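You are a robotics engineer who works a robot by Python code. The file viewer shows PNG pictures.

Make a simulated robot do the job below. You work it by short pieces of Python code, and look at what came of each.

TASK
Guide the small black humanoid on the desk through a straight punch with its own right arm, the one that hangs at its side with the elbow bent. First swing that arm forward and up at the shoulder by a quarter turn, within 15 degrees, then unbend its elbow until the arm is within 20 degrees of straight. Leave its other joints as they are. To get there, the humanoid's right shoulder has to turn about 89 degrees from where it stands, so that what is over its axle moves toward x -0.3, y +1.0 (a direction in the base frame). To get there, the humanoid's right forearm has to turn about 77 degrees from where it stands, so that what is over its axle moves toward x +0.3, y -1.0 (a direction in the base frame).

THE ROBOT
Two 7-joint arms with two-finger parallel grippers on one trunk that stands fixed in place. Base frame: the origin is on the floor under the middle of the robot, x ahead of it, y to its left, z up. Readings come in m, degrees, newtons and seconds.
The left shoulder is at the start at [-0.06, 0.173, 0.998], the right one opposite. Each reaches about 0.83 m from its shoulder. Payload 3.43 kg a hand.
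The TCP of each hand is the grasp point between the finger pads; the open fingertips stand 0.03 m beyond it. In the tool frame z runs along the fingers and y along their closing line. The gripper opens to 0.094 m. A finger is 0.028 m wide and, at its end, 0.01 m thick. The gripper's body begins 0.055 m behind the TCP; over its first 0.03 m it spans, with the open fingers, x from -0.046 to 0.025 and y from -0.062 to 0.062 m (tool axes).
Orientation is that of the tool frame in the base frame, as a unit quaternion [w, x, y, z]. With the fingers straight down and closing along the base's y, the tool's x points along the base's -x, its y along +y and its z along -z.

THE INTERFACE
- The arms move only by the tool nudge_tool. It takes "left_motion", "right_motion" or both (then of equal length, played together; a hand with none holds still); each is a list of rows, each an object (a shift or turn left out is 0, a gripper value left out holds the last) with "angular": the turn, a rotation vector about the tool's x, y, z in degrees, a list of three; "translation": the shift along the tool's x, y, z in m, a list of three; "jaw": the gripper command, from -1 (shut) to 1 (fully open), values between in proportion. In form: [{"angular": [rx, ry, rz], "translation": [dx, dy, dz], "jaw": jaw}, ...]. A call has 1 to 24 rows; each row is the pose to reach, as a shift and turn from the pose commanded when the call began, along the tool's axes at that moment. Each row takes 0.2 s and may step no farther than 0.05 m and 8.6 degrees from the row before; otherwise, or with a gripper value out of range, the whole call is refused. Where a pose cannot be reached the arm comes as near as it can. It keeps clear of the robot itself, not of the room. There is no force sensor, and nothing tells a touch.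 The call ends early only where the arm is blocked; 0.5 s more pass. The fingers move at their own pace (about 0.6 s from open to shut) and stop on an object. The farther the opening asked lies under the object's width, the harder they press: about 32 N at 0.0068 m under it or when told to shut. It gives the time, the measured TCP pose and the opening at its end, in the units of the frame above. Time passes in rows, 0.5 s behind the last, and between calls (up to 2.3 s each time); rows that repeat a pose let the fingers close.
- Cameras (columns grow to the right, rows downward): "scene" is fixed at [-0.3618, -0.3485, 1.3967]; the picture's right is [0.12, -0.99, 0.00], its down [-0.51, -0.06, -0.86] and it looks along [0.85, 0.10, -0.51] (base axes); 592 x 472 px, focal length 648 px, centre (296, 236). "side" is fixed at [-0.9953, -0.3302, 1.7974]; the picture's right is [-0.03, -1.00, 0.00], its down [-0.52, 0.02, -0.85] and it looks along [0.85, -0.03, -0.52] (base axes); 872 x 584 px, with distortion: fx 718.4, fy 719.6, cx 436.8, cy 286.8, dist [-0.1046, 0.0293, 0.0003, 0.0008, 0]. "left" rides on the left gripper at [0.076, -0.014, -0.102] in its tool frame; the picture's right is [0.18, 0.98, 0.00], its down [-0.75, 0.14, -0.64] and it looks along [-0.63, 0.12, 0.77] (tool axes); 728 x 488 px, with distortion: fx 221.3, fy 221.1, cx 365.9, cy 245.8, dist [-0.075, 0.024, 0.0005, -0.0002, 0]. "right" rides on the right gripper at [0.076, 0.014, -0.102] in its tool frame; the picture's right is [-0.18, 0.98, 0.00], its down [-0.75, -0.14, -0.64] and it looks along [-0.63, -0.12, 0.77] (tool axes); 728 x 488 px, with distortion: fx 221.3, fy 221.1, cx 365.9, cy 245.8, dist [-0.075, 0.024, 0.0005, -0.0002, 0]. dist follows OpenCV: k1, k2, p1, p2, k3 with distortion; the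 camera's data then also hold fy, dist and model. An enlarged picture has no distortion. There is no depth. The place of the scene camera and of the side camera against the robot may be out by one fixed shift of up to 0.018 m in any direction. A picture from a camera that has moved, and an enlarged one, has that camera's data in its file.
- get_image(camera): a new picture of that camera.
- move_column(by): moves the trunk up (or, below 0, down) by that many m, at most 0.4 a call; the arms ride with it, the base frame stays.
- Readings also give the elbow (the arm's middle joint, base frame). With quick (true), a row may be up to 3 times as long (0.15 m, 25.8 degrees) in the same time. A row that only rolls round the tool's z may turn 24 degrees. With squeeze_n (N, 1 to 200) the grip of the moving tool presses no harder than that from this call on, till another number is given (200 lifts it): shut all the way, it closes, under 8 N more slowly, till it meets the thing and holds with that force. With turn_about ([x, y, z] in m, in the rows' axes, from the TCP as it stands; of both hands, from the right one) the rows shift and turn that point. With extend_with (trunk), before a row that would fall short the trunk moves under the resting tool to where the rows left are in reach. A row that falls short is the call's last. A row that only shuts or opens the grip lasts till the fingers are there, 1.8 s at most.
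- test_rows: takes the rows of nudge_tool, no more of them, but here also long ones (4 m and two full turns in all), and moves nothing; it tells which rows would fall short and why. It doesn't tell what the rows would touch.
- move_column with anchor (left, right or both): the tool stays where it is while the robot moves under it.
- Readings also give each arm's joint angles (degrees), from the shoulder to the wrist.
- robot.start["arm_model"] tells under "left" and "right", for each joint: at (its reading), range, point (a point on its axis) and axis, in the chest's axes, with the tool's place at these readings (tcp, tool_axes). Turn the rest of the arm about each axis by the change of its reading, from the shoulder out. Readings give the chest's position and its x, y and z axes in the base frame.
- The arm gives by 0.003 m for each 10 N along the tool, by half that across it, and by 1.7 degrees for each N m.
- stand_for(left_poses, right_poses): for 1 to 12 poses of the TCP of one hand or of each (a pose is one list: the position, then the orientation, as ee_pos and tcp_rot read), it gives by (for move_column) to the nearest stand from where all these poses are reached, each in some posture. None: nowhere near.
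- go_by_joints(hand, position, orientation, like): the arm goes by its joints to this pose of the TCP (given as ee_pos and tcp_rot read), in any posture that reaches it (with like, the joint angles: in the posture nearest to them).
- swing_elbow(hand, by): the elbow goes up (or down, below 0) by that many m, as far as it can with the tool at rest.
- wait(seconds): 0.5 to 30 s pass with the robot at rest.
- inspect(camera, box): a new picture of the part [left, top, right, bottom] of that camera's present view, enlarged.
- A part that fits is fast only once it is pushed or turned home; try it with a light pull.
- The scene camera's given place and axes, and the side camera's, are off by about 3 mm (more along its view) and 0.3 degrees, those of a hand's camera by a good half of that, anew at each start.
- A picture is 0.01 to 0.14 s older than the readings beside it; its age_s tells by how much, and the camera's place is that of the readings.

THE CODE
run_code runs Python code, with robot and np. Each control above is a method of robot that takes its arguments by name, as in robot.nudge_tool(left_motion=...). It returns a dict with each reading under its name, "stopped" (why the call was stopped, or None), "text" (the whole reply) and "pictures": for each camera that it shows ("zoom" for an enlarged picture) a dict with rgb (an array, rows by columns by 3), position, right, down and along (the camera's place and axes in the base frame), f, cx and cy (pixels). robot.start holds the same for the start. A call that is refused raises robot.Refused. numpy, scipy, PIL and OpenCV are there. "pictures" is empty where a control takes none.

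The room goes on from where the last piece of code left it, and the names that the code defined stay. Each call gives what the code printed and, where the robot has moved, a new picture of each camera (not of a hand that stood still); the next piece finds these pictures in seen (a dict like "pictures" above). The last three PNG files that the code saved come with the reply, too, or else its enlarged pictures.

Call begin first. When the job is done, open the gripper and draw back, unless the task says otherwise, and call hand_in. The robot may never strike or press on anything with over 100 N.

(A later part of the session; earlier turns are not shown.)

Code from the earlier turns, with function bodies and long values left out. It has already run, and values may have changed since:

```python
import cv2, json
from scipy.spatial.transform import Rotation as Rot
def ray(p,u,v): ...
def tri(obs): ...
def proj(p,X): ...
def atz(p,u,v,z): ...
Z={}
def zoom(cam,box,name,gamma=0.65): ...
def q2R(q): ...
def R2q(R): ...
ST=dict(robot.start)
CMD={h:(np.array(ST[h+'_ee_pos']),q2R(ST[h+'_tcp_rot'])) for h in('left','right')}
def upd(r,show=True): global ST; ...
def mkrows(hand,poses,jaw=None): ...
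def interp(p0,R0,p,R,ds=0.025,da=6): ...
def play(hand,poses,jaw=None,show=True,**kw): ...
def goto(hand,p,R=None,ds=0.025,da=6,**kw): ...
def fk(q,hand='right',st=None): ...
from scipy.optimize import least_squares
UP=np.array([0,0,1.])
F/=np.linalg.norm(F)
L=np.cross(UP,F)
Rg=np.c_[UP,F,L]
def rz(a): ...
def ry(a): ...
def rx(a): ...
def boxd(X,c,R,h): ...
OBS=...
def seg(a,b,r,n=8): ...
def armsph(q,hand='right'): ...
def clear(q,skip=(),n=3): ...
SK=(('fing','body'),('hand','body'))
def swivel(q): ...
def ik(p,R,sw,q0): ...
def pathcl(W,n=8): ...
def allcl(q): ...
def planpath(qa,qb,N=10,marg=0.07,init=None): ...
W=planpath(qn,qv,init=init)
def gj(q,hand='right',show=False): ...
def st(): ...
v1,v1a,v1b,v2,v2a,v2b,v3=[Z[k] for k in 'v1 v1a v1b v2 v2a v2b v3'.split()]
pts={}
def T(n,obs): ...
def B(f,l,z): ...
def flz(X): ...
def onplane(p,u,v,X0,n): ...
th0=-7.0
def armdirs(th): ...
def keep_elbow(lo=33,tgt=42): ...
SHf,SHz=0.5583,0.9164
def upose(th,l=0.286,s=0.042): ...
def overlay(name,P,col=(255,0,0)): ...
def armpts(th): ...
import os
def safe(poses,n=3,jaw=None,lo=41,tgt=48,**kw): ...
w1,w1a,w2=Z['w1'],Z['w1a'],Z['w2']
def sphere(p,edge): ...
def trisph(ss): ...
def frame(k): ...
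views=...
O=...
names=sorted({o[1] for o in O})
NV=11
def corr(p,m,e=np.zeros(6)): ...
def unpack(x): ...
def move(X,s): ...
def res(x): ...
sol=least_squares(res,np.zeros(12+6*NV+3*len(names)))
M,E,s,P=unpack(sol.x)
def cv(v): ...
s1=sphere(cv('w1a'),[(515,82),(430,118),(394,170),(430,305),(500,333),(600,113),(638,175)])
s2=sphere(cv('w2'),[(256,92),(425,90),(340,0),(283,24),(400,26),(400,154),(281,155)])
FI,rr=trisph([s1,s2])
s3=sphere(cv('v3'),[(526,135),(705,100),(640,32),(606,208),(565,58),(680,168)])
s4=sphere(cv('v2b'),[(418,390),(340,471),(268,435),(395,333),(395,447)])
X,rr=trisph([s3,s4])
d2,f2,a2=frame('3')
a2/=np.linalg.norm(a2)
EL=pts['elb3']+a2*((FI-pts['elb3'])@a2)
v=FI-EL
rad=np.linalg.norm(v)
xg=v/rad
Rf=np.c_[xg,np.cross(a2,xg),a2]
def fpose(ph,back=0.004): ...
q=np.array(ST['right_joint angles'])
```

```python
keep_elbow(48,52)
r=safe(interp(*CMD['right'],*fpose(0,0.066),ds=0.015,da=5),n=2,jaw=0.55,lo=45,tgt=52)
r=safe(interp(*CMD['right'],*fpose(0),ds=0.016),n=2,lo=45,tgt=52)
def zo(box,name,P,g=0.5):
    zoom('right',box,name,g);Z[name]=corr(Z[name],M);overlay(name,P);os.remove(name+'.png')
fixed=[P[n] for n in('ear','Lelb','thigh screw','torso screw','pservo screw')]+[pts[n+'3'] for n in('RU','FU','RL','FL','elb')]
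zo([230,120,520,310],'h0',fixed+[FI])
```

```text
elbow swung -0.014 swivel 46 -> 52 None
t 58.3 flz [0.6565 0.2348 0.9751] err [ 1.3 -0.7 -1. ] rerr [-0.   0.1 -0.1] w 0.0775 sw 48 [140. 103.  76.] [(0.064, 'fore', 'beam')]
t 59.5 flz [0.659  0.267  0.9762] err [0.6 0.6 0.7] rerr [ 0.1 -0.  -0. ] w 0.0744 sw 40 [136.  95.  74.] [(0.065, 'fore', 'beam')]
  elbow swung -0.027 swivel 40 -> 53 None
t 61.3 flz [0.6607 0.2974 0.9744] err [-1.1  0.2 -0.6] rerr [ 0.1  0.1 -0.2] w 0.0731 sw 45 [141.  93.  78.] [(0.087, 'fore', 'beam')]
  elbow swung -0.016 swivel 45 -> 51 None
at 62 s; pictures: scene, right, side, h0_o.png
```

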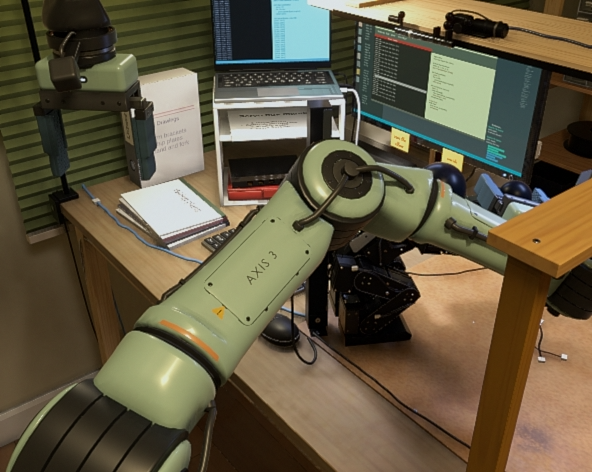

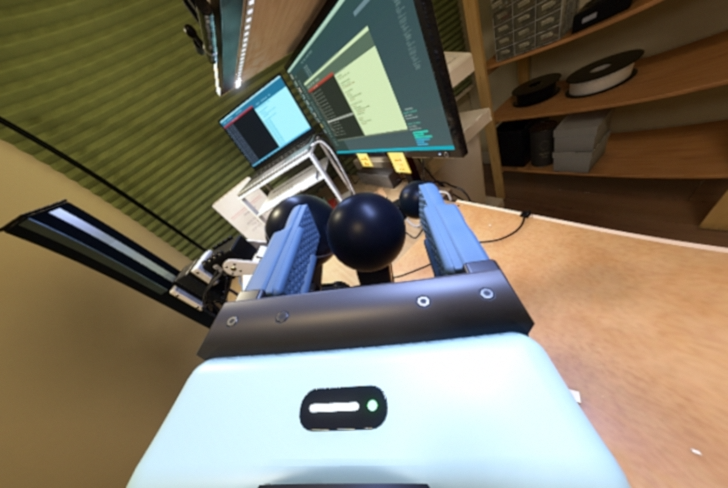

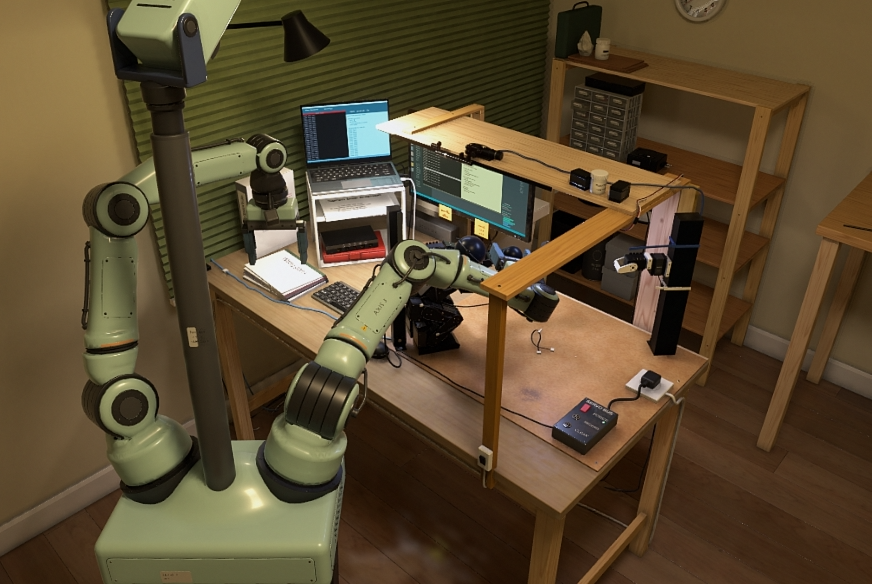

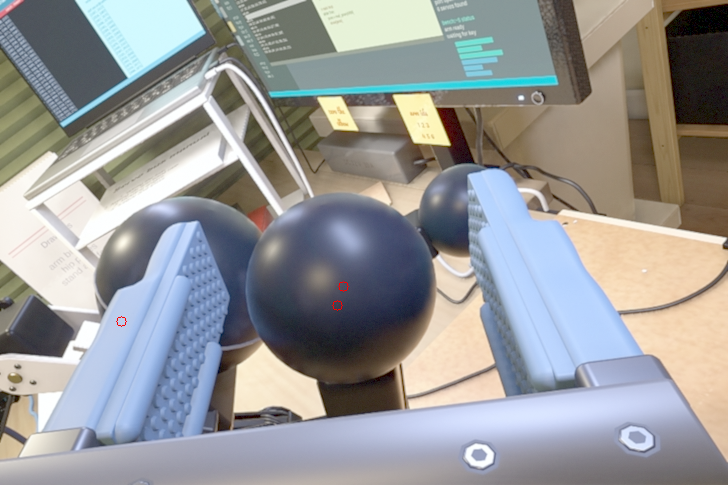

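```python
r=play('right',[CMD['right']]*1,jaw=-1,squeeze_n=20)
r=upd(robot.wait(seconds=0.6),False);print(ST['right_grip_width'])
zoom('left',[0,110,200,290],'lw0',0.55);overlay('lw0',fixed+[FI]);os.remove('lw0.png')
```

```text
stopped None | t 63.1
   right_ee_pos [0.4589, -0.5612, 0.9746]
   right_tcp_rot [-0.161, 0.711, -0.052, 0.682]
   right_grip_width 0.047
   right_joint angles [12.4, 55.3, -74.9, 78.0, 146.3, 95.3, 81.4]
   right_elbow [0.2137, -0.3206, 1.0896]
   chest position [-0.0893, -0.0006, 1.0026]
0.0468
at 64 s; pictures: scene, right, side, lw0_o.png
```

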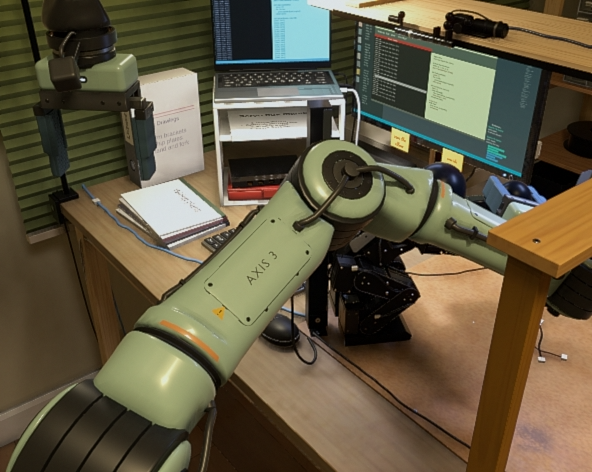

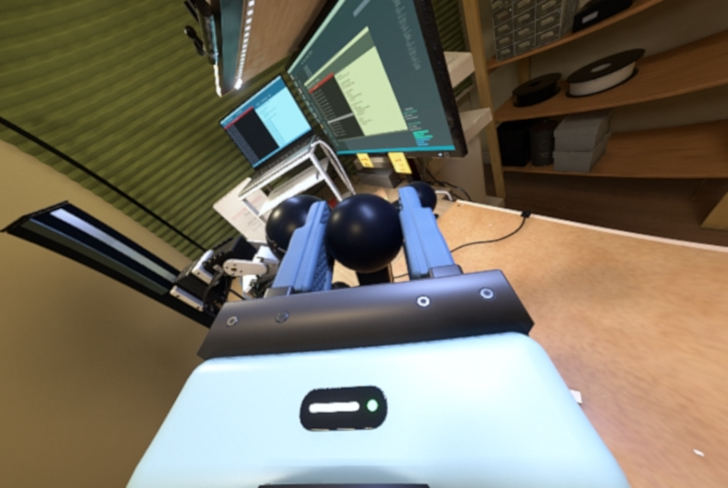

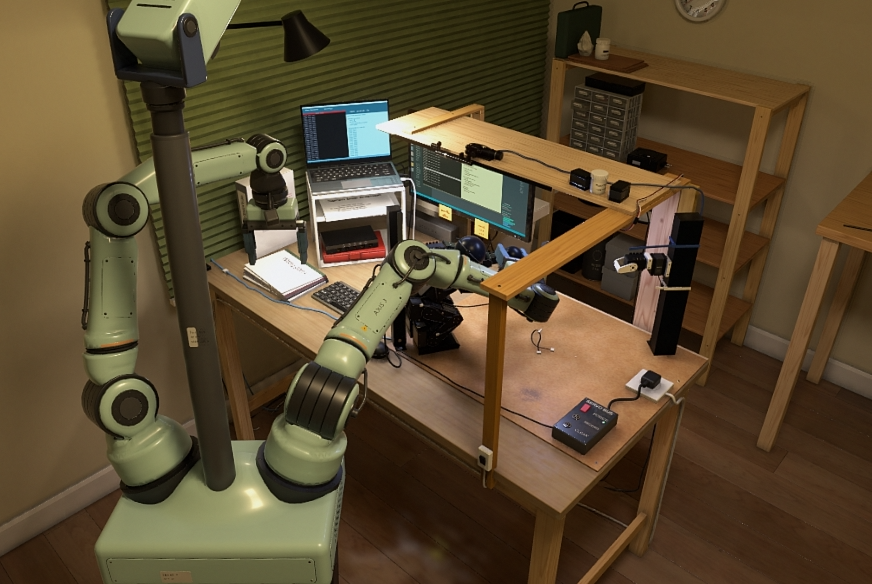

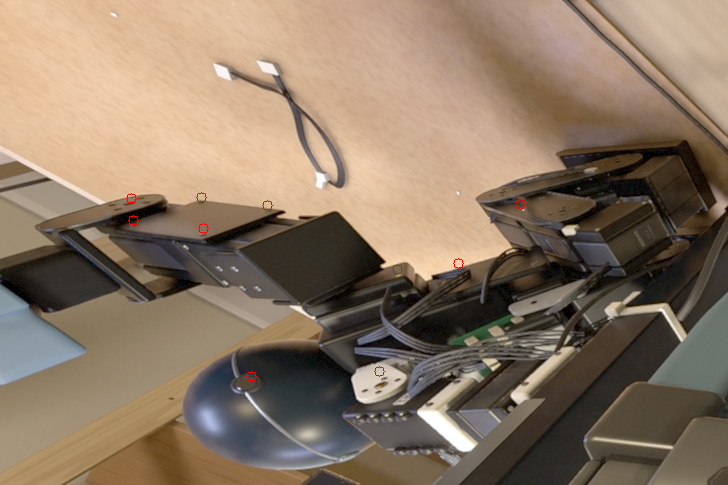

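```python
r=safe([fpose(p) for p in (6.5,13,19.5,26)],n=2,lo=47,tgt=53)
zoom('left',[0,110,200,290],'lw1',0.55);overlay('lw1',fixed+[fpose(26,0)[0]]);os.remove('lw1.png')
```

```text
t 64.6 flz [0.6757 0.2979 0.9676] err [-1.4  2.5 -0.5] rerr [-0.1 -0.2  0.1] w 0.0467 sw 43 [139.  91.  91.] [(0.085, 'elbow', 'beam')]
  elbow swung -0.021 swivel 43 -> 52 None
t 66.4 flz [0.6896 0.2951 0.9582] err [-1.   1.3  0.4] rerr [-0.1  0.1 -0.1] w 0.0467 sw 44 [140.  90. 105.] [(0.077, 'elbow', 'beam')]
  elbow swung -0.018 swivel 44 -> 53 None
at 67 s; pictures: scene, right, side, lw1_o.png
```

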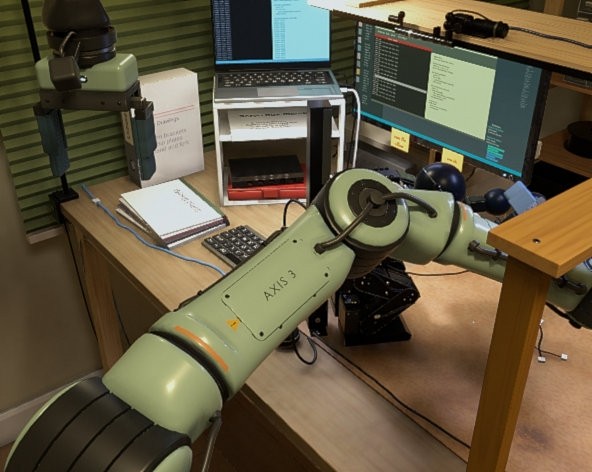

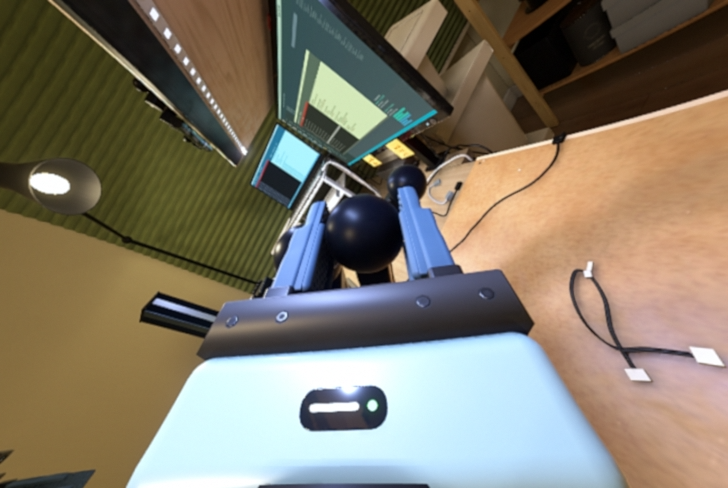

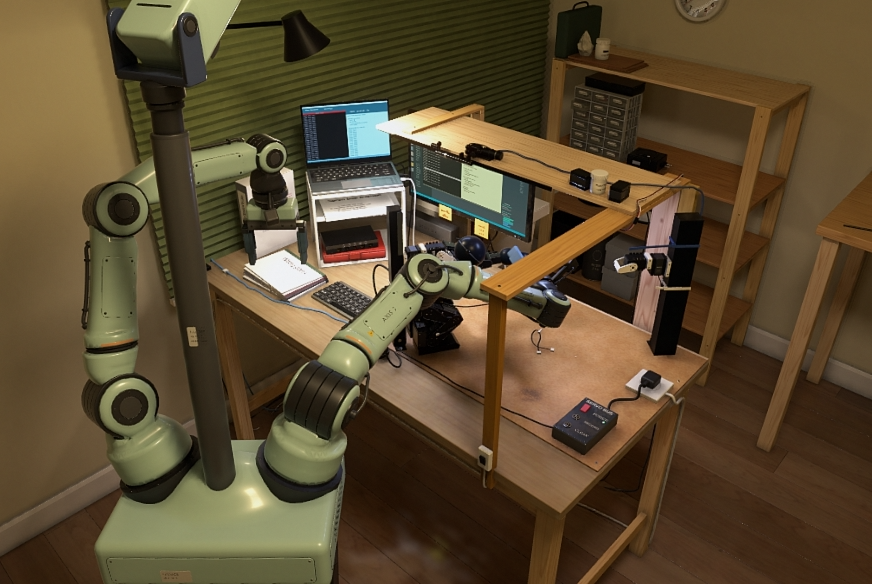

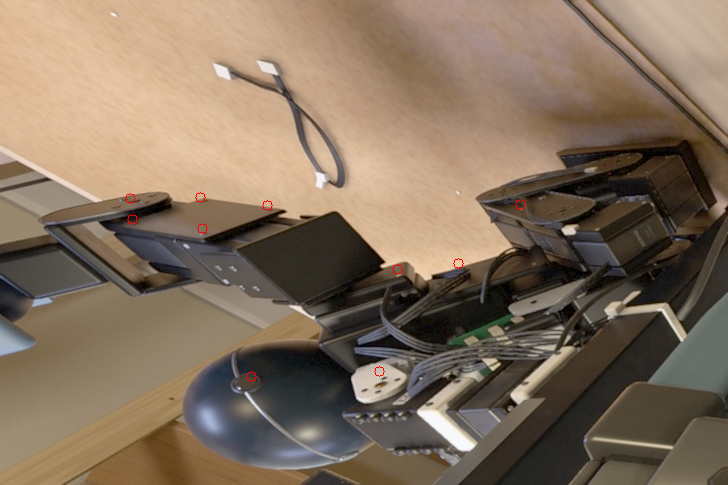

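```python
r=safe([fpose(p) for p in (32.5,39,45.5,52)],n=2,lo=48,tgt=55)
zoom('left',[0,110,200,290],'lw2',0.55);overlay('lw2',fixed+[fpose(52,0)[0]]);os.remove('lw2.png')
```

```text
t 68.1 flz [0.6994 0.2925 0.9441] err [-2.1  0.1 -0.7] rerr [-0.2 -0.1 -0.1] w 0.0467 sw 45 [141.  89. 119.] [(0.068, 'elbow', 'post')]
  elbow swung -0.018 swivel 45 -> 54 None
t 69.7 flz [0.7086 0.2928 0.9288] err [-0.4  1.5 -0.9] rerr [-0.1 -0.2 -0.5] w 0.0467 sw 46 [142.  89. 132.] [(0.06, 'elbow', 'post')]
  elbow swung -0.015 swivel 46 -> 52 None
at 70 s; pictures: scene, right, side, lw2_o.png
```

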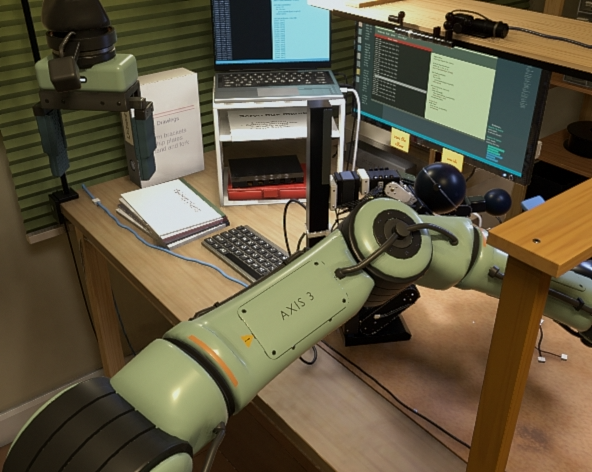

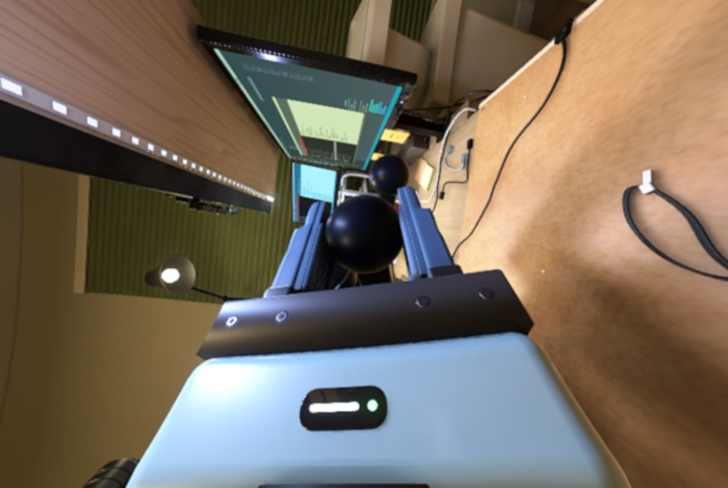

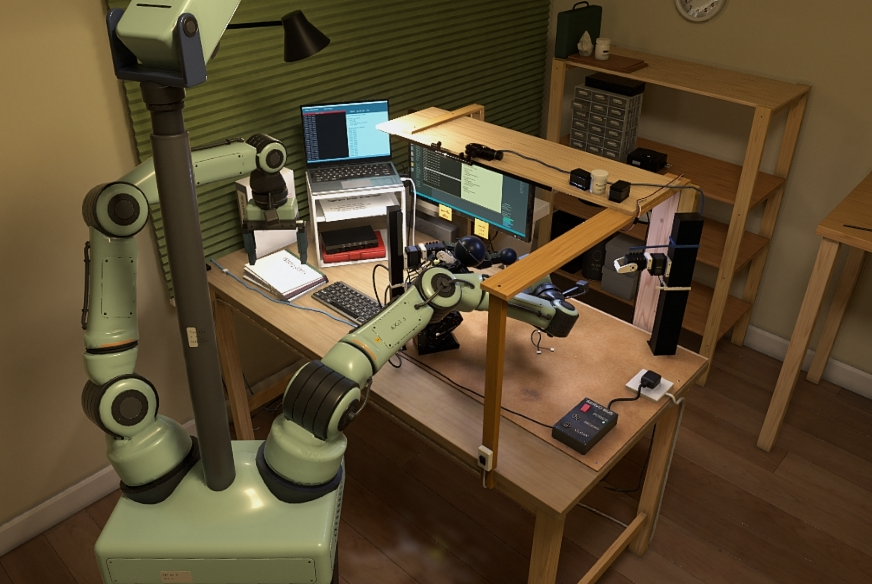

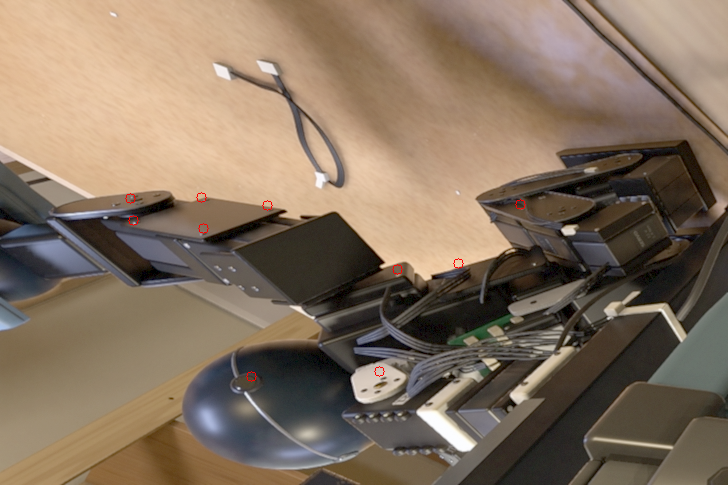

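```python
r=safe([fpose(p) for p in (58.5,65,71.5,77.5)],n=2,lo=48,tgt=56)
zoom('left',[0,110,200,290],'lw3',0.55);overlay('lw3',fixed+[fpose(77.5,0)[0]]);os.remove('lw3.png')
```

```text
t 71.3 flz [0.7122 0.29   0.9123] err [-0.8 -0.6 -1. ] rerr [-0.3  0.  -0.7] w 0.0464 sw 44 [141.  87. 143.] [(0.05, 'elbow', 'post')]
  elbow swung -0.02 swivel 44 -> 53 None
t 73.0 flz [0.7143 0.2908 0.8979] err [1.  0.6 0.9] rerr [-0.3 -0.  -0.6] w 0.0464 sw 46 [143.  88. 156.] [(0.05, 'elbow', 'post')]
  elbow swung -0.016 swivel 46 -> 54 None
at 74 s; pictures: scene, right, side, lw3_o.png
```

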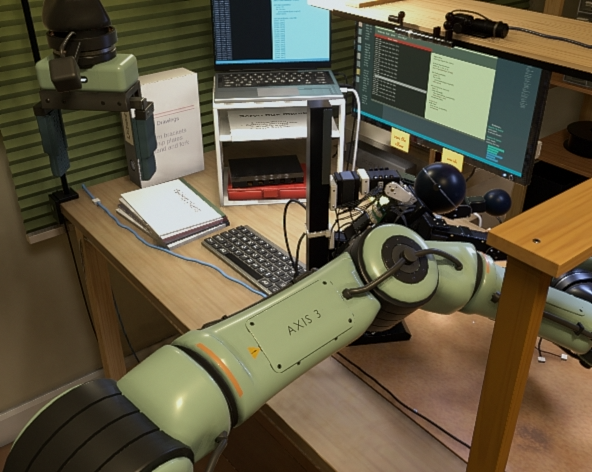

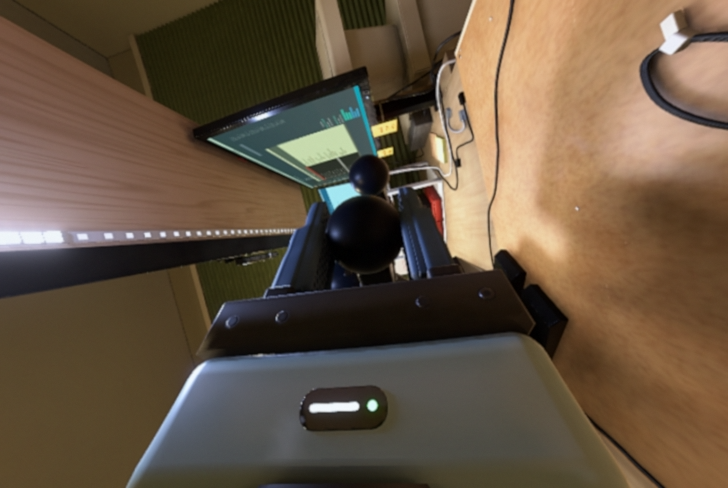

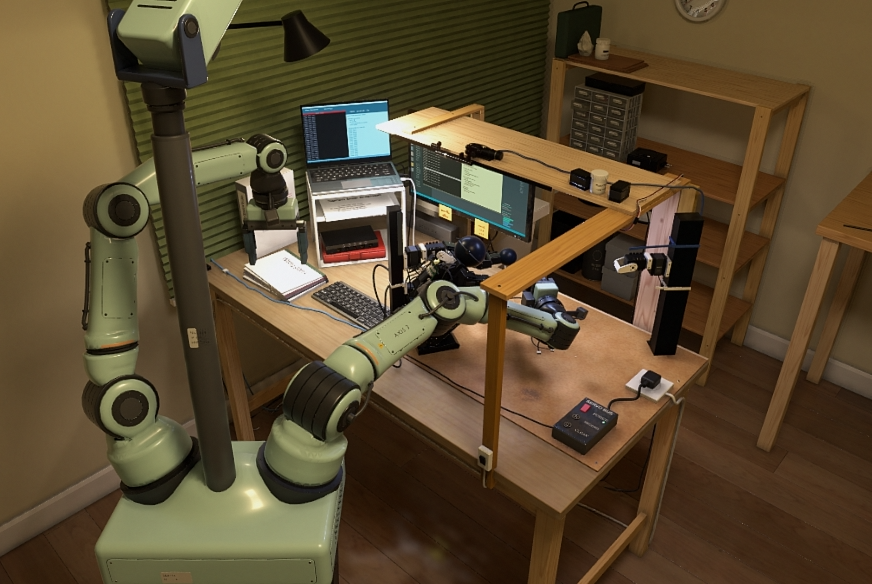

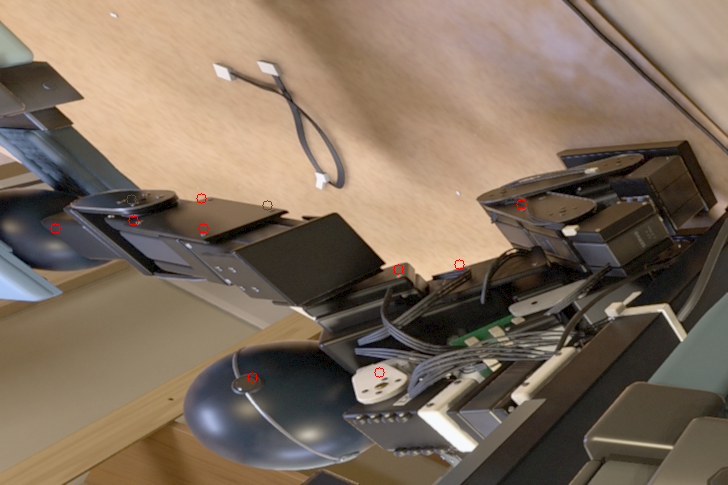

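```python
r=play('right',[CMD['right']],jaw=0.7,show=False);print(ST['right_grip_width'],round(swivel(np.array(ST['right_joint angles']))))
r=upd(robot.wait(seconds=0.5),False);print(ST['right_grip_width'])
keep_elbow(53,57)
r=safe(interp(*CMD['right'],*fpose(77.5,0.07),ds=0.0166),n=2,lo=52,tgt=57)
zo([250,90,520,300],'m0',fixed+[fpose(77.5,0)[0]])
r=safe(interp(*CMD['right'],B(0.66,0.218,0.905),Rg@rz(55),ds=0.02,da=8),n=2,lo=46,tgt=53)
zoom('right',[250,90,520,300],'m1',0.5)
```

```text
0.0795 54
0.0795
t 76.1 flz [0.7095 0.2581 0.8978] err [-0.4  0.6  0.2] rerr [ 0.3 -0.1  0.1] w 0.0795 sw 47 [144.  94. 154.] [(0.048, 'elbow', 'post')]
  elbow swung -0.018 swivel 47 -> 56 None
t 77.9 flz [0.7065 0.2236 0.8979] err [ 0.2 -1.1 -0.2] rerr [ 0.3 -0.1  0.1] w 0.0795 sw 51 [145. 100. 154.] [(0.046, 'elbow', 'post')]
  elbow swung -0.012 swivel 51 -> 57 None
t 79.6 flz [0.6907 0.2226 0.8994] err [-0.2  0.2 -1. ] rerr [ 0.2  0.1 -0.2] w 0.0795 sw 52 [145. 104. 140.] [(0.055, 'elbow', 'post')]
t 80.5 flz [0.6744 0.2203 0.9036] err [-1.   0.1  0.9] rerr [-0.1  0.1 -0.2] w 0.0795 sw 47 [140. 105. 123.] [(0.052, 'elbow', 'post')]
t 81.3 flz [0.6595 0.2181 0.9052] err [-0.5  0.1  0.2] rerr [-0.1  0.1 -0.2] w 0.0795 sw 43 [134. 106. 106.] [(0.047, 'elbow', 'post')]
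  elbow swung -0.021 swivel 43 -> 52 None
at 82 s; pictures: scene, right, side, m0_o.png, m1.png
```

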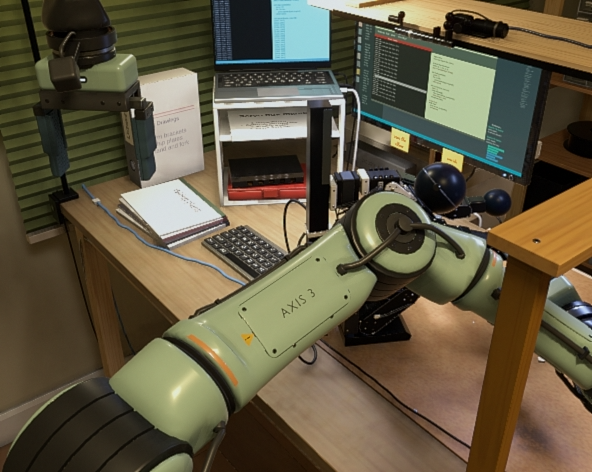

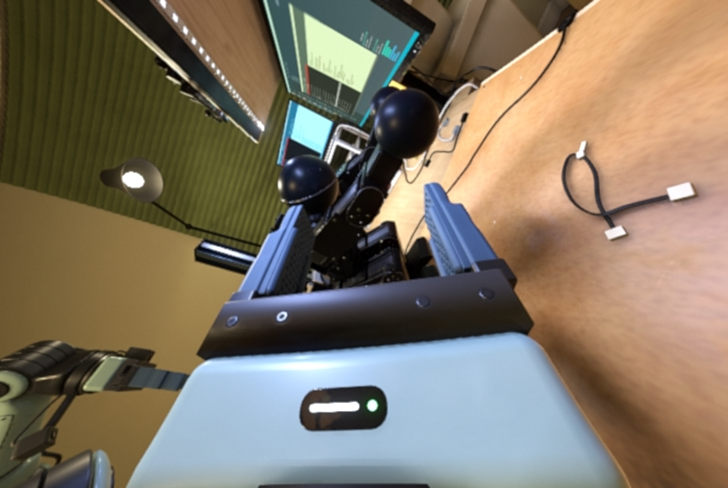

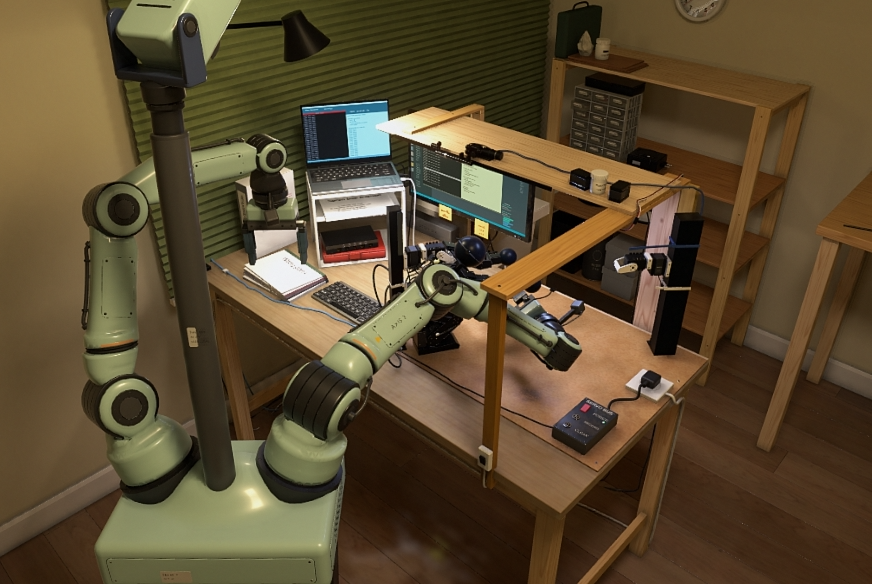

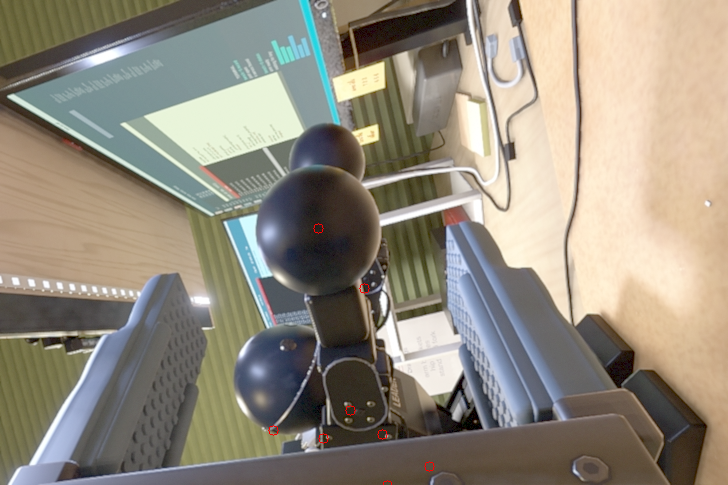

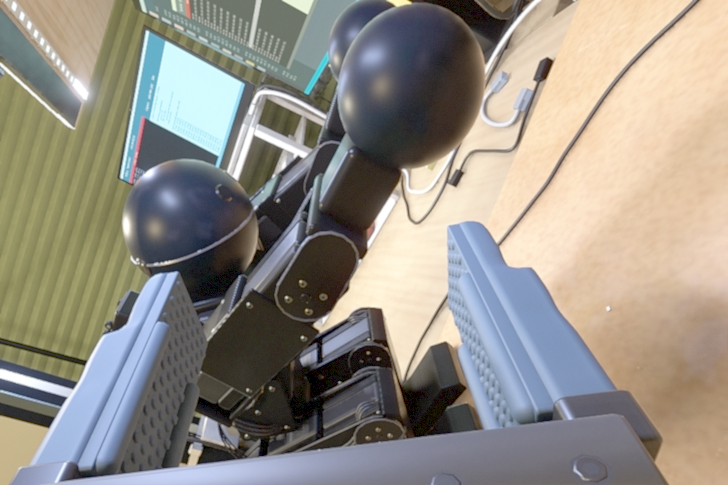

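```python
r=safe(interp(*CMD['right'],B(0.61,0.222,0.905),Rg@ry(-5),ds=0.02,da=7),n=3,lo=36,tgt=44,jaw=1)
zoom('right',[270,80,560,280],'m2',0.5)
```

```text
t 83.4 flz [0.6407 0.2199 0.9048] err [-0.6  0.4 -0.2] rerr [0.2 0.1 0.1] w 0.0935 sw 46 [135. 109.  85.] [(0.066, 'elbow', 'post')]
t 84.6 flz [0.6242 0.2204 0.9056] err [ 1.7 -0.6  0.6] rerr [-0.1  0.2 -0.1] w 0.0935 sw 38 [127. 105.  58.] [(0.058, 'elbow', 'beam')]
t 85.3 flz [0.6083 0.2233 0.9047] err [-1.7  1.3 -0.3] rerr [0.1 0.  0.2] w 0.0935 sw 33 [122. 101.  41.] [(0.051, 'fore', 'post')]
  elbow swung -0.023 swivel 33 -> 41 None
at 86 s; pictures: scene, right, side, m2.png
```

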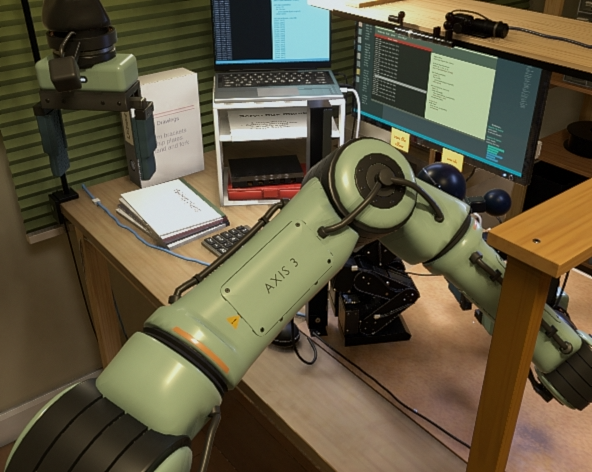

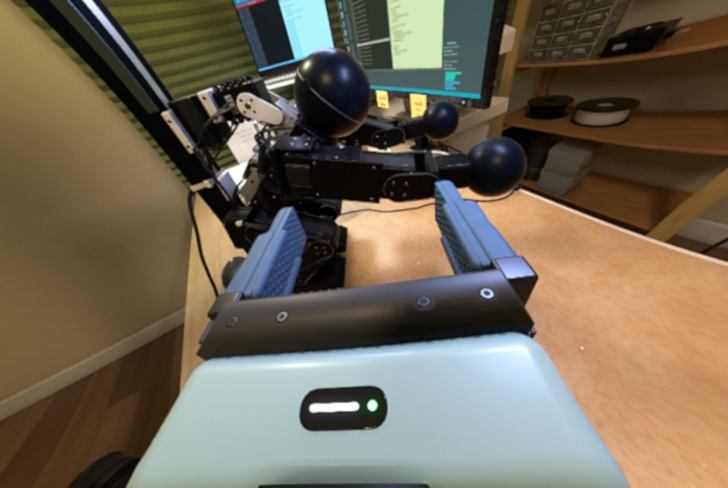

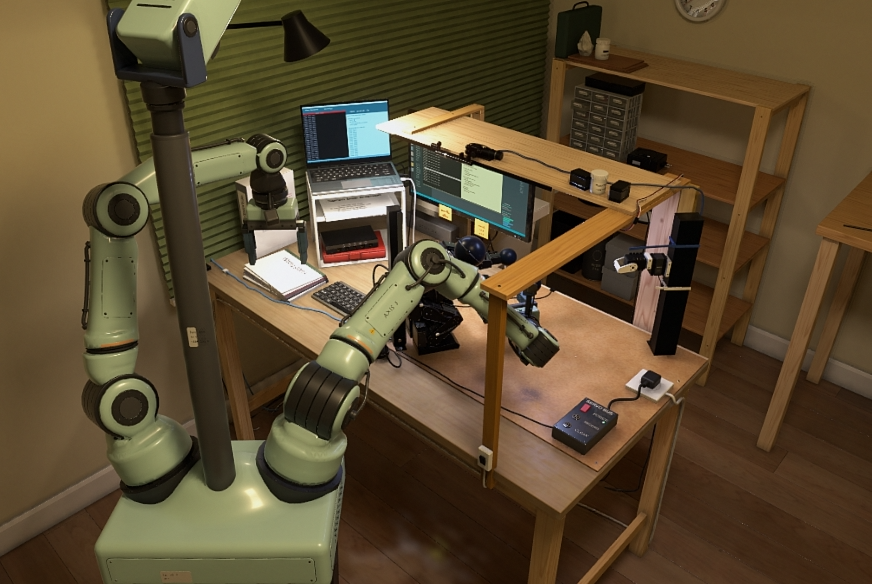

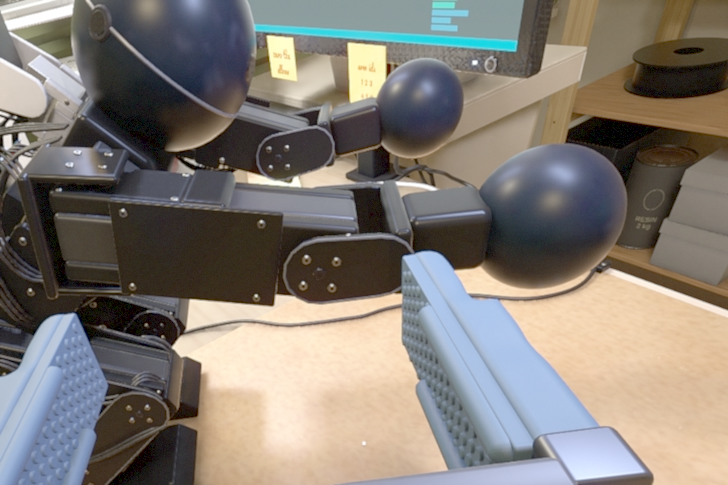

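```python
m1,m2=corr(Z['m1'],M),corr(Z['m2'],M)
def resid(x):
    s_=s.copy();s_[2]+=x[0];s_[5]+=x[1];r=[]
    for p,n,u,v in [(m2,'RU',132,286),(m2,'FU',123,213),(m2,'RL',256,298),(m2,'FL',261,224),(m2,'elb',320,273),(m1,'elb',306,298),(m1,'RL',303,338),(m1,'FL',249,304),(m1,'RU',249,390)]:
        r+=list(proj(p,move(P[n],s_))[0]-[u,v])
    return r
so=least_squares(resid,[0,0]);s_=s.copy();s_[2]+=so.x[0];s_[5]+=so.x[1]
print('shoulder turn',88+s_[2],'roll change',s_[5],'rms px',np.sqrt(np.mean(so.fun**2)))
for n in('RU','FU','RL','FL','elb'): pts[n+'4']=move(P[n],s_)
d4,f4,a4=frame('4')
sa=sphere(m2,[(566,143),(627,203),(545,289),(479,200),(503,163),(606,262),(610,162)])
sb=sphere(m1,[(420,2),(484,70),(405,169),(338,90),(360,28),(460,140)])
X,rr=trisph([sa,sb]);v=X-pts['elb4'];print('fist',flz(X),rr,'bend',np.degrees(np.arctan2(v@f4,v@d4)))
print('Lelb',proj(m2,P['Lelb']).round(),'seen 281,157; ear',proj(m2,P['ear']).round(),'seen 97,24')
OBS['punch']=(B(0.65,0.30,0.905),rz(15),np.array([0.035,0.1,0.035]))
qc=np.array(ST['right_joint angles'])
back=[qc,W[10],W[9],W[8],W[7],W[6],W[5],W[4],W[3],W[2]]
back.insert(1,ik(B(0.56,0.222,0.895),Rg@ry(-15),37,qc)[0])
for q,c in pathcl(back,3): print(q.round(0),fk(q)[0].round(2),c)
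```

```text
shoulder turn 83.89097356258061 roll change -0.7305471665641033 rms px 2.58523603561217
fist [0.7128 0.2928 0.8957] [0.0233, 0.0232] bend 11.297703637429422
Lelb [[278. 158.]] seen 281,157; ear [[104.  26.]] seen 97,24
[ 16.  48. -64.  97. 125. 103.  42.] [ 0.37 -0.52  0.9 ] (0.006, 'fing', 'punch')
[ 12.  46. -65. 101. 122. 100.  40.] [ 0.37 -0.5   0.9 ] (0.007, 'fing', 'punch')
[  9.  44. -67. 106. 118.  98.  38.] [ 0.36 -0.48  0.9 ] (0.009, 'fing', 'punch')
[  9.  44. -67. 104. 112.  97.  34.] [ 0.36 -0.47  0.89] (0.003, 'fing', 'punch')
[ 10.  43. -67. 102. 106.  96.  30.] [ 0.35 -0.47  0.88] (0.001, 'fing', 'punch')
[ 10.  43. -66. 100. 100.  96.  27.] [ 0.35 -0.46  0.87] (0.0, 'fing', 'punch')
[ 10.  43. -65.  99.  94.  96.  23.] [ 0.34 -0.44  0.87] (0.0, 'fing', 'punch')
[ 10.  42. -64.  99.  88.  95.  19.] [ 0.33 -0.43  0.86] (0.01, 'fing', 'punch')
[ 10.  41. -62.  98.  81.  95.  16.] [ 0.32 -0.41  0.86] (0.028, 'fing', 'punch')
[ 10.  39. -60.  98.  76.  95.  12.] [ 0.31 -0.4   0.86] (0.042, 'fing', 'punch')
[ 10.  37. -58.  99.  71.  95.   8.] [ 0.3  -0.38  0.87] (0.049, 'hand', 'punch')
[  9.  35. -55.  99.  66.  95.   5.] [ 0.3  -0.37  0.87] (0.048, 'hand', 'punch')
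[  9.  33. -53.  99.  62.  96.   1.] [ 0.3  -0.35  0.89] (0.048, 'hand', 'punch')
[  8.  30. -50.  99.  58.  96.  -3.] [ 0.29 -0.34  0.9 ] (0.052, 'hand', 'punch')
[  8.  28. -47.  98.  54.  96.  -6.] [ 0.29 -0.33  0.91] (0.062, 'hand', 'punch')
[  8.  25. -44.  98.  51.  96.  -9.] [ 0.29 -0.32  0.93] (0.069, 'elbow', 'beam')
[  8.  22. -41.  97.  48.  96. -13.] [ 0.29 -0.31  0.95] (0.069, 'elbow', 'beam')
[  8.  19. -37.  96.  45.  96. -16.] [ 0.3  -0.31  0.97] (0.07, 'elbow', 'beam')
[  8.  16. -34.  95.  43.  96. -19.] [ 0.3  -0.3   0.99] (0.072, 'elbow', 'beam')
[  9.  13. -31.  93.  41.  96. -22.] [ 0.3  -0.3   1.02] (0.07, 'wrist', 'beam')
[  9.  10. -28.  92.  38.  96. -26.] [ 0.3  -0.3   1.04] (0.07, 'wrist', 'beam')
[ 11.   6. -25.  90.  36.  97. -29.] [ 0.29 -0.31  1.06] (0.066, 'wrist', 'beam')
[ 12.   3. -22.  89.  34.  97. -32.] [ 0.29 -0.31  1.08] (0.065, 'wrist', 'beam')
[ 14.   0. -19.  87.  32.  97. -35.] [ 0.28 -0.31  1.11] (0.071, 'wrist', 'beam')
[ 16.  -3. -16.  86.  30.  98. -37.] [ 0.27 -0.32  1.13] (0.078, 'wrist', 'beam')
[ 18.  -6. -14.  84.  28.  98. -40.] [ 0.26 -0.33  1.15] (0.092, 'wrist', 'beam')
[ 20.  -9. -11.  83.  26.  99. -43.] [ 0.25 -0.33  1.17] (0.091, 'hand', 'beam')
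[ 23. -11.  -9.  82.  23. 100. -46.] [ 0.24 -0.34  1.18] (0.089, 'hand', 'beam')
[ 26. -14.  -8.  80.  21. 101. -48.] [ 0.22 -0.35  1.2 ] (0.092, 'hand', 'beam')
[ 28. -17.  -6.  79.  18. 102. -51.] [ 0.2  -0.36  1.22] (0.1, 'hand', 'beam')
at 86 s; pictures: none, as the robot has not moved
```

```python
a=zoom('right',[270,80,560,280],'m3',0.5)['rgb'].copy()
r=upd(robot.wait(seconds=20),False)
b=zoom('right',[270,80,560,280],'m4',0.5)['rgb'].copy()
def shift(a,b,box):
    x0,y0,x1,y1=box
    g=lambda im:(cv2.cvtColor(im,cv2.COLOR_RGB2GRAY)[y0:y1,x0:x1].astype(np.float32)/255)**0.5
    return np.round(cv2.phaseCorrelate(g(a),g(b),cv2.createHanningWindow((x1-x0,y1-y0),cv2.CV_32F))[0],2)
for im in (Z['m2']['rgb'],a):
    print('fist',shift(im,b,(460,125,650,300)),'elbow',shift(im,b,(240,190,390,320)),'left arm',shift(im,b,(240,100,380,185)),'monitor',shift(im,b,(250,0,560,70)))
os.remove('m3.png')
```

```text
fist [-0.59  0.08] elbow [0.02 0.27] left arm [-0.12  0.57] monitor [-0.19  0.93]
fist [-0.61  0.11] elbow [0.05 0.22] left arm [-0.11  0.55] monitor [-0.17  0.88]
at 106 s; pictures: scene, side, m4.png
```

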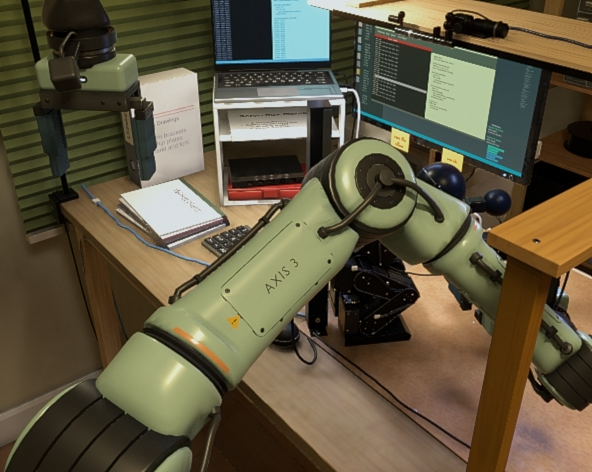

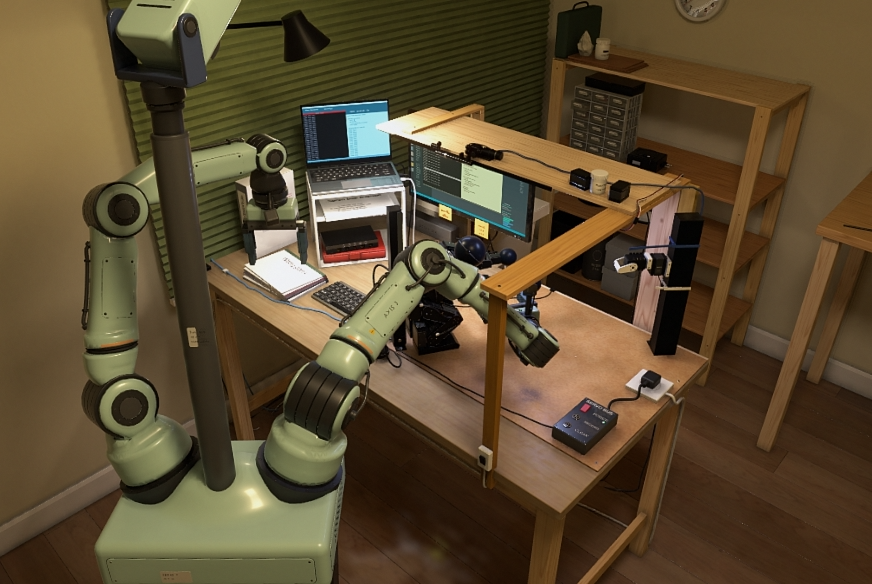

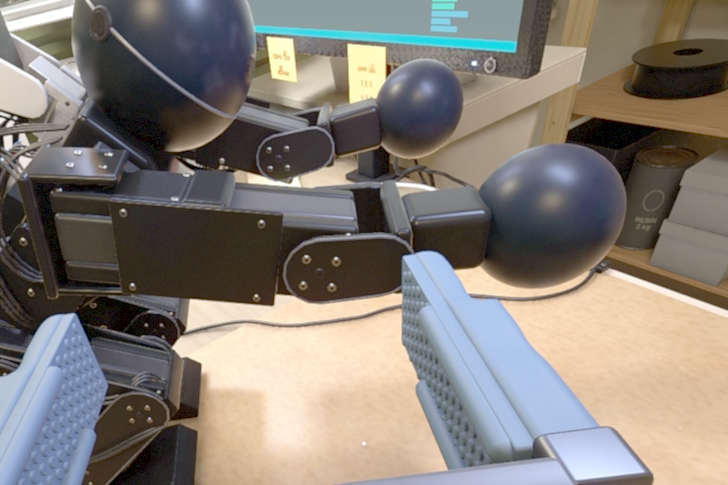

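```python
qc=np.array(ST['right_joint angles'])
qa=ik(B(0.585,0.20,0.90),Rg@ry(-12),37,qc)[0];print(qa.round(0),clear(qa))
Wb=planpath(qa,W[2],N=9,marg=0.065,init=W[2:11][::-1].copy()*0.5+W[3:12][::-1]*0.5)
Wb=np.vstack([qc,Wb])
for q,c in pathcl(Wb,2): print(q.round(0),fk(q)[0].round(2),round(swivel(q)),clear(q,n=2))
```

```text
[ 17.  44. -63. 101. 118. 101.  39.] [(0.03, 'fing', 'punch'), (0.037, 'fore', 'post'), (0.045, 'wrist', 'post')]
[ 18.  47. -63.  97. 123. 104.  42.] [ 0.36 -0.52  0.9 ] 39 [(0.019, 'fing', 'punch'), (0.048, 'fore', 'post')]
[ 17.  44. -63. 101. 118. 101.  39.] [ 0.35 -0.51  0.9 ] 37 [(0.03, 'fing', 'punch'), (0.037, 'fore', 'post')]
[ 16.  46. -65.  99. 107.  99.  36.] [ 0.34 -0.49  0.86] 40 [(0.03, 'fing', 'punch'), (0.047, 'fore', 'post')]
[ 15.  49. -66.  97.  97.  96.  33.] [ 0.32 -0.48  0.83] 42 [(0.057, 'fore', 'post'), (0.059, 'fing', 'punch')]
[ 14.  47. -66.  96.  88.  96.  29.] [ 0.31 -0.46  0.83] 41 [(0.06, 'fing', 'punch'), (0.061, 'fore', 'post')]
[ 13.  45. -66.  95.  80.  95.  25.] [ 0.29 -0.45  0.83] 39 [(0.063, 'fing', 'desk'), (0.064, 'fing', 'punch')]
[ 13.  43. -64.  95.  73.  95.  21.] [ 0.28 -0.43  0.84] 36 [(0.064, 'fing', 'punch'), (0.066, 'fore', 'beam')]
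[ 12.  41. -61.  95.  67.  95.  16.] [ 0.27 -0.41  0.84] 33 [(0.065, 'fore', 'beam'), (0.07, 'fore', 'post')]
[ 12.  38. -58.  96.  61.  95.  12.] [ 0.27 -0.39  0.85] 28 [(0.064, 'fore', 'beam'), (0.069, 'hand', 'punch')]
[ 11.  35. -54.  97.  55.  96.   7.] [ 0.27 -0.37  0.87] 24 [(0.065, 'fore', 'beam'), (0.065, 'hand', 'punch')]
[ 11.  32. -50.  96.  51.  96.   2.] [ 0.27 -0.36  0.89] 18 [(0.06, 'hand', 'punch'), (0.065, 'fore', 'beam')]
[ 10.  28. -45.  96.  46.  97.  -3.] [ 0.27 -0.34  0.91] 13 [(0.064, 'hand', 'punch'), (0.065, 'elbow', 'beam')]
[ 10.  24. -41.  95.  43.  97.  -8.] [ 0.28 -0.33  0.93] 8 [(0.063, 'elbow', 'beam'), (0.067, 'fore', 'beam')]
[ 10.  20. -36.  94.  39.  98. -12.] [ 0.28 -0.32  0.96] 3 [(0.065, 'elbow', 'beam'), (0.071, 'fore', 'beam')]
[ 11.  16. -31.  92.  36.  98. -17.] [ 0.28 -0.32  0.99] -1 [(0.066, 'wrist', 'beam'), (0.068, 'elbow', 'beam')]
[ 12.  11. -27.  90.  33.  98. -22.] [ 0.28 -0.31  1.02] -6 [(0.065, 'wrist', 'beam'), (0.074, 'fore', 'beam')]
[ 14.   7. -22.  89.  31.  99. -27.] [ 0.28 -0.32  1.06] -9 [(0.06, 'wrist', 'beam'), (0.076, 'fore', 'beam')]
[ 16.   2. -18.  87.  28.  99. -32.] [ 0.27 -0.32  1.09] -12 [(0.065, 'wrist', 'beam'), (0.087, 'fore', 'beam')]
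[ 19.  -2. -15.  85.  25. 100. -36.] [ 0.26 -0.34  1.12] -15 [(0.075, 'wrist', 'beam'), (0.086, 'hand', 'beam')]
[ 22.  -7. -12.  83.  23. 101. -41.] [ 0.24 -0.35  1.15] -17 [(0.081, 'hand', 'beam'), (0.087, 'hand', 'post')]
[ 25. -12.  -9.  81.  20. 101. -46.] [ 0.22 -0.35  1.18] -18 [(0.085, 'hand', 'beam'), (0.091, 'hand', 'post')]
[ 28. -17.  -6.  79.  18. 102. -51.] [ 0.2  -0.36  1.22] -20 [(0.1, 'hand', 'beam'), (0.106, 'hand', 'post')]
at 106 s; pictures: none, as the robot has not moved
```

```python
for q in Wb[1:6]:
    r,e=gj(q)
    if r['stopped'] or e>9: break
```

```text
t 107.2 None dq [ 1.4 -2.6  3.3  0.5 -2.3 -2.7 -1.2] pos [0.345, -0.5136, 0.8991] [-0.0002 -0.0007 -0.0009] [-0.0902, 0.0007, 1.0023] [(0.031, 'fing', 'punch')]
t 108.4 None dq [ 1.4 -2.5  3.5  0.4 -2.3 -2.8 -0.5] pos [0.3162, -0.4748, 0.828] [-0.0003  0.0007  0.0013] [-0.0902, 0.0007, 1.0023] [(0.053, 'fore', 'post')]
t 109.4 None dq [-0.4  0.3 -0.7  0.4  0.3  0.5 -0.4] pos [0.2893, -0.4505, 0.8297] [-0.0013  0.0002 -0.0003] [-0.0903, 0.0006, 1.0023] [(0.063, 'fing', 'desk')]
t 110.5 None dq [ 1.1 -1.4  2.3  0.2 -1.3 -1.3  0.5] pos [0.2735, -0.4135, 0.8394] [ 0.0006 -0.0003 -0.0008] [-0.0903, 0.0006, 1.0019] [(0.061, 'fore', 'beam')]
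t 111.4 None dq [-0.  -0.4  0.2  0.4 -0.4 -0.5  0.1] pos [0.2643, -0.3728, 0.8636] [-0.0006  0.0004 -0.0005] [-0.0902, 0.0006, 1.0027] [(0.064, 'fore', 'beam')]
at 111 s; pictures: scene, right, side
```

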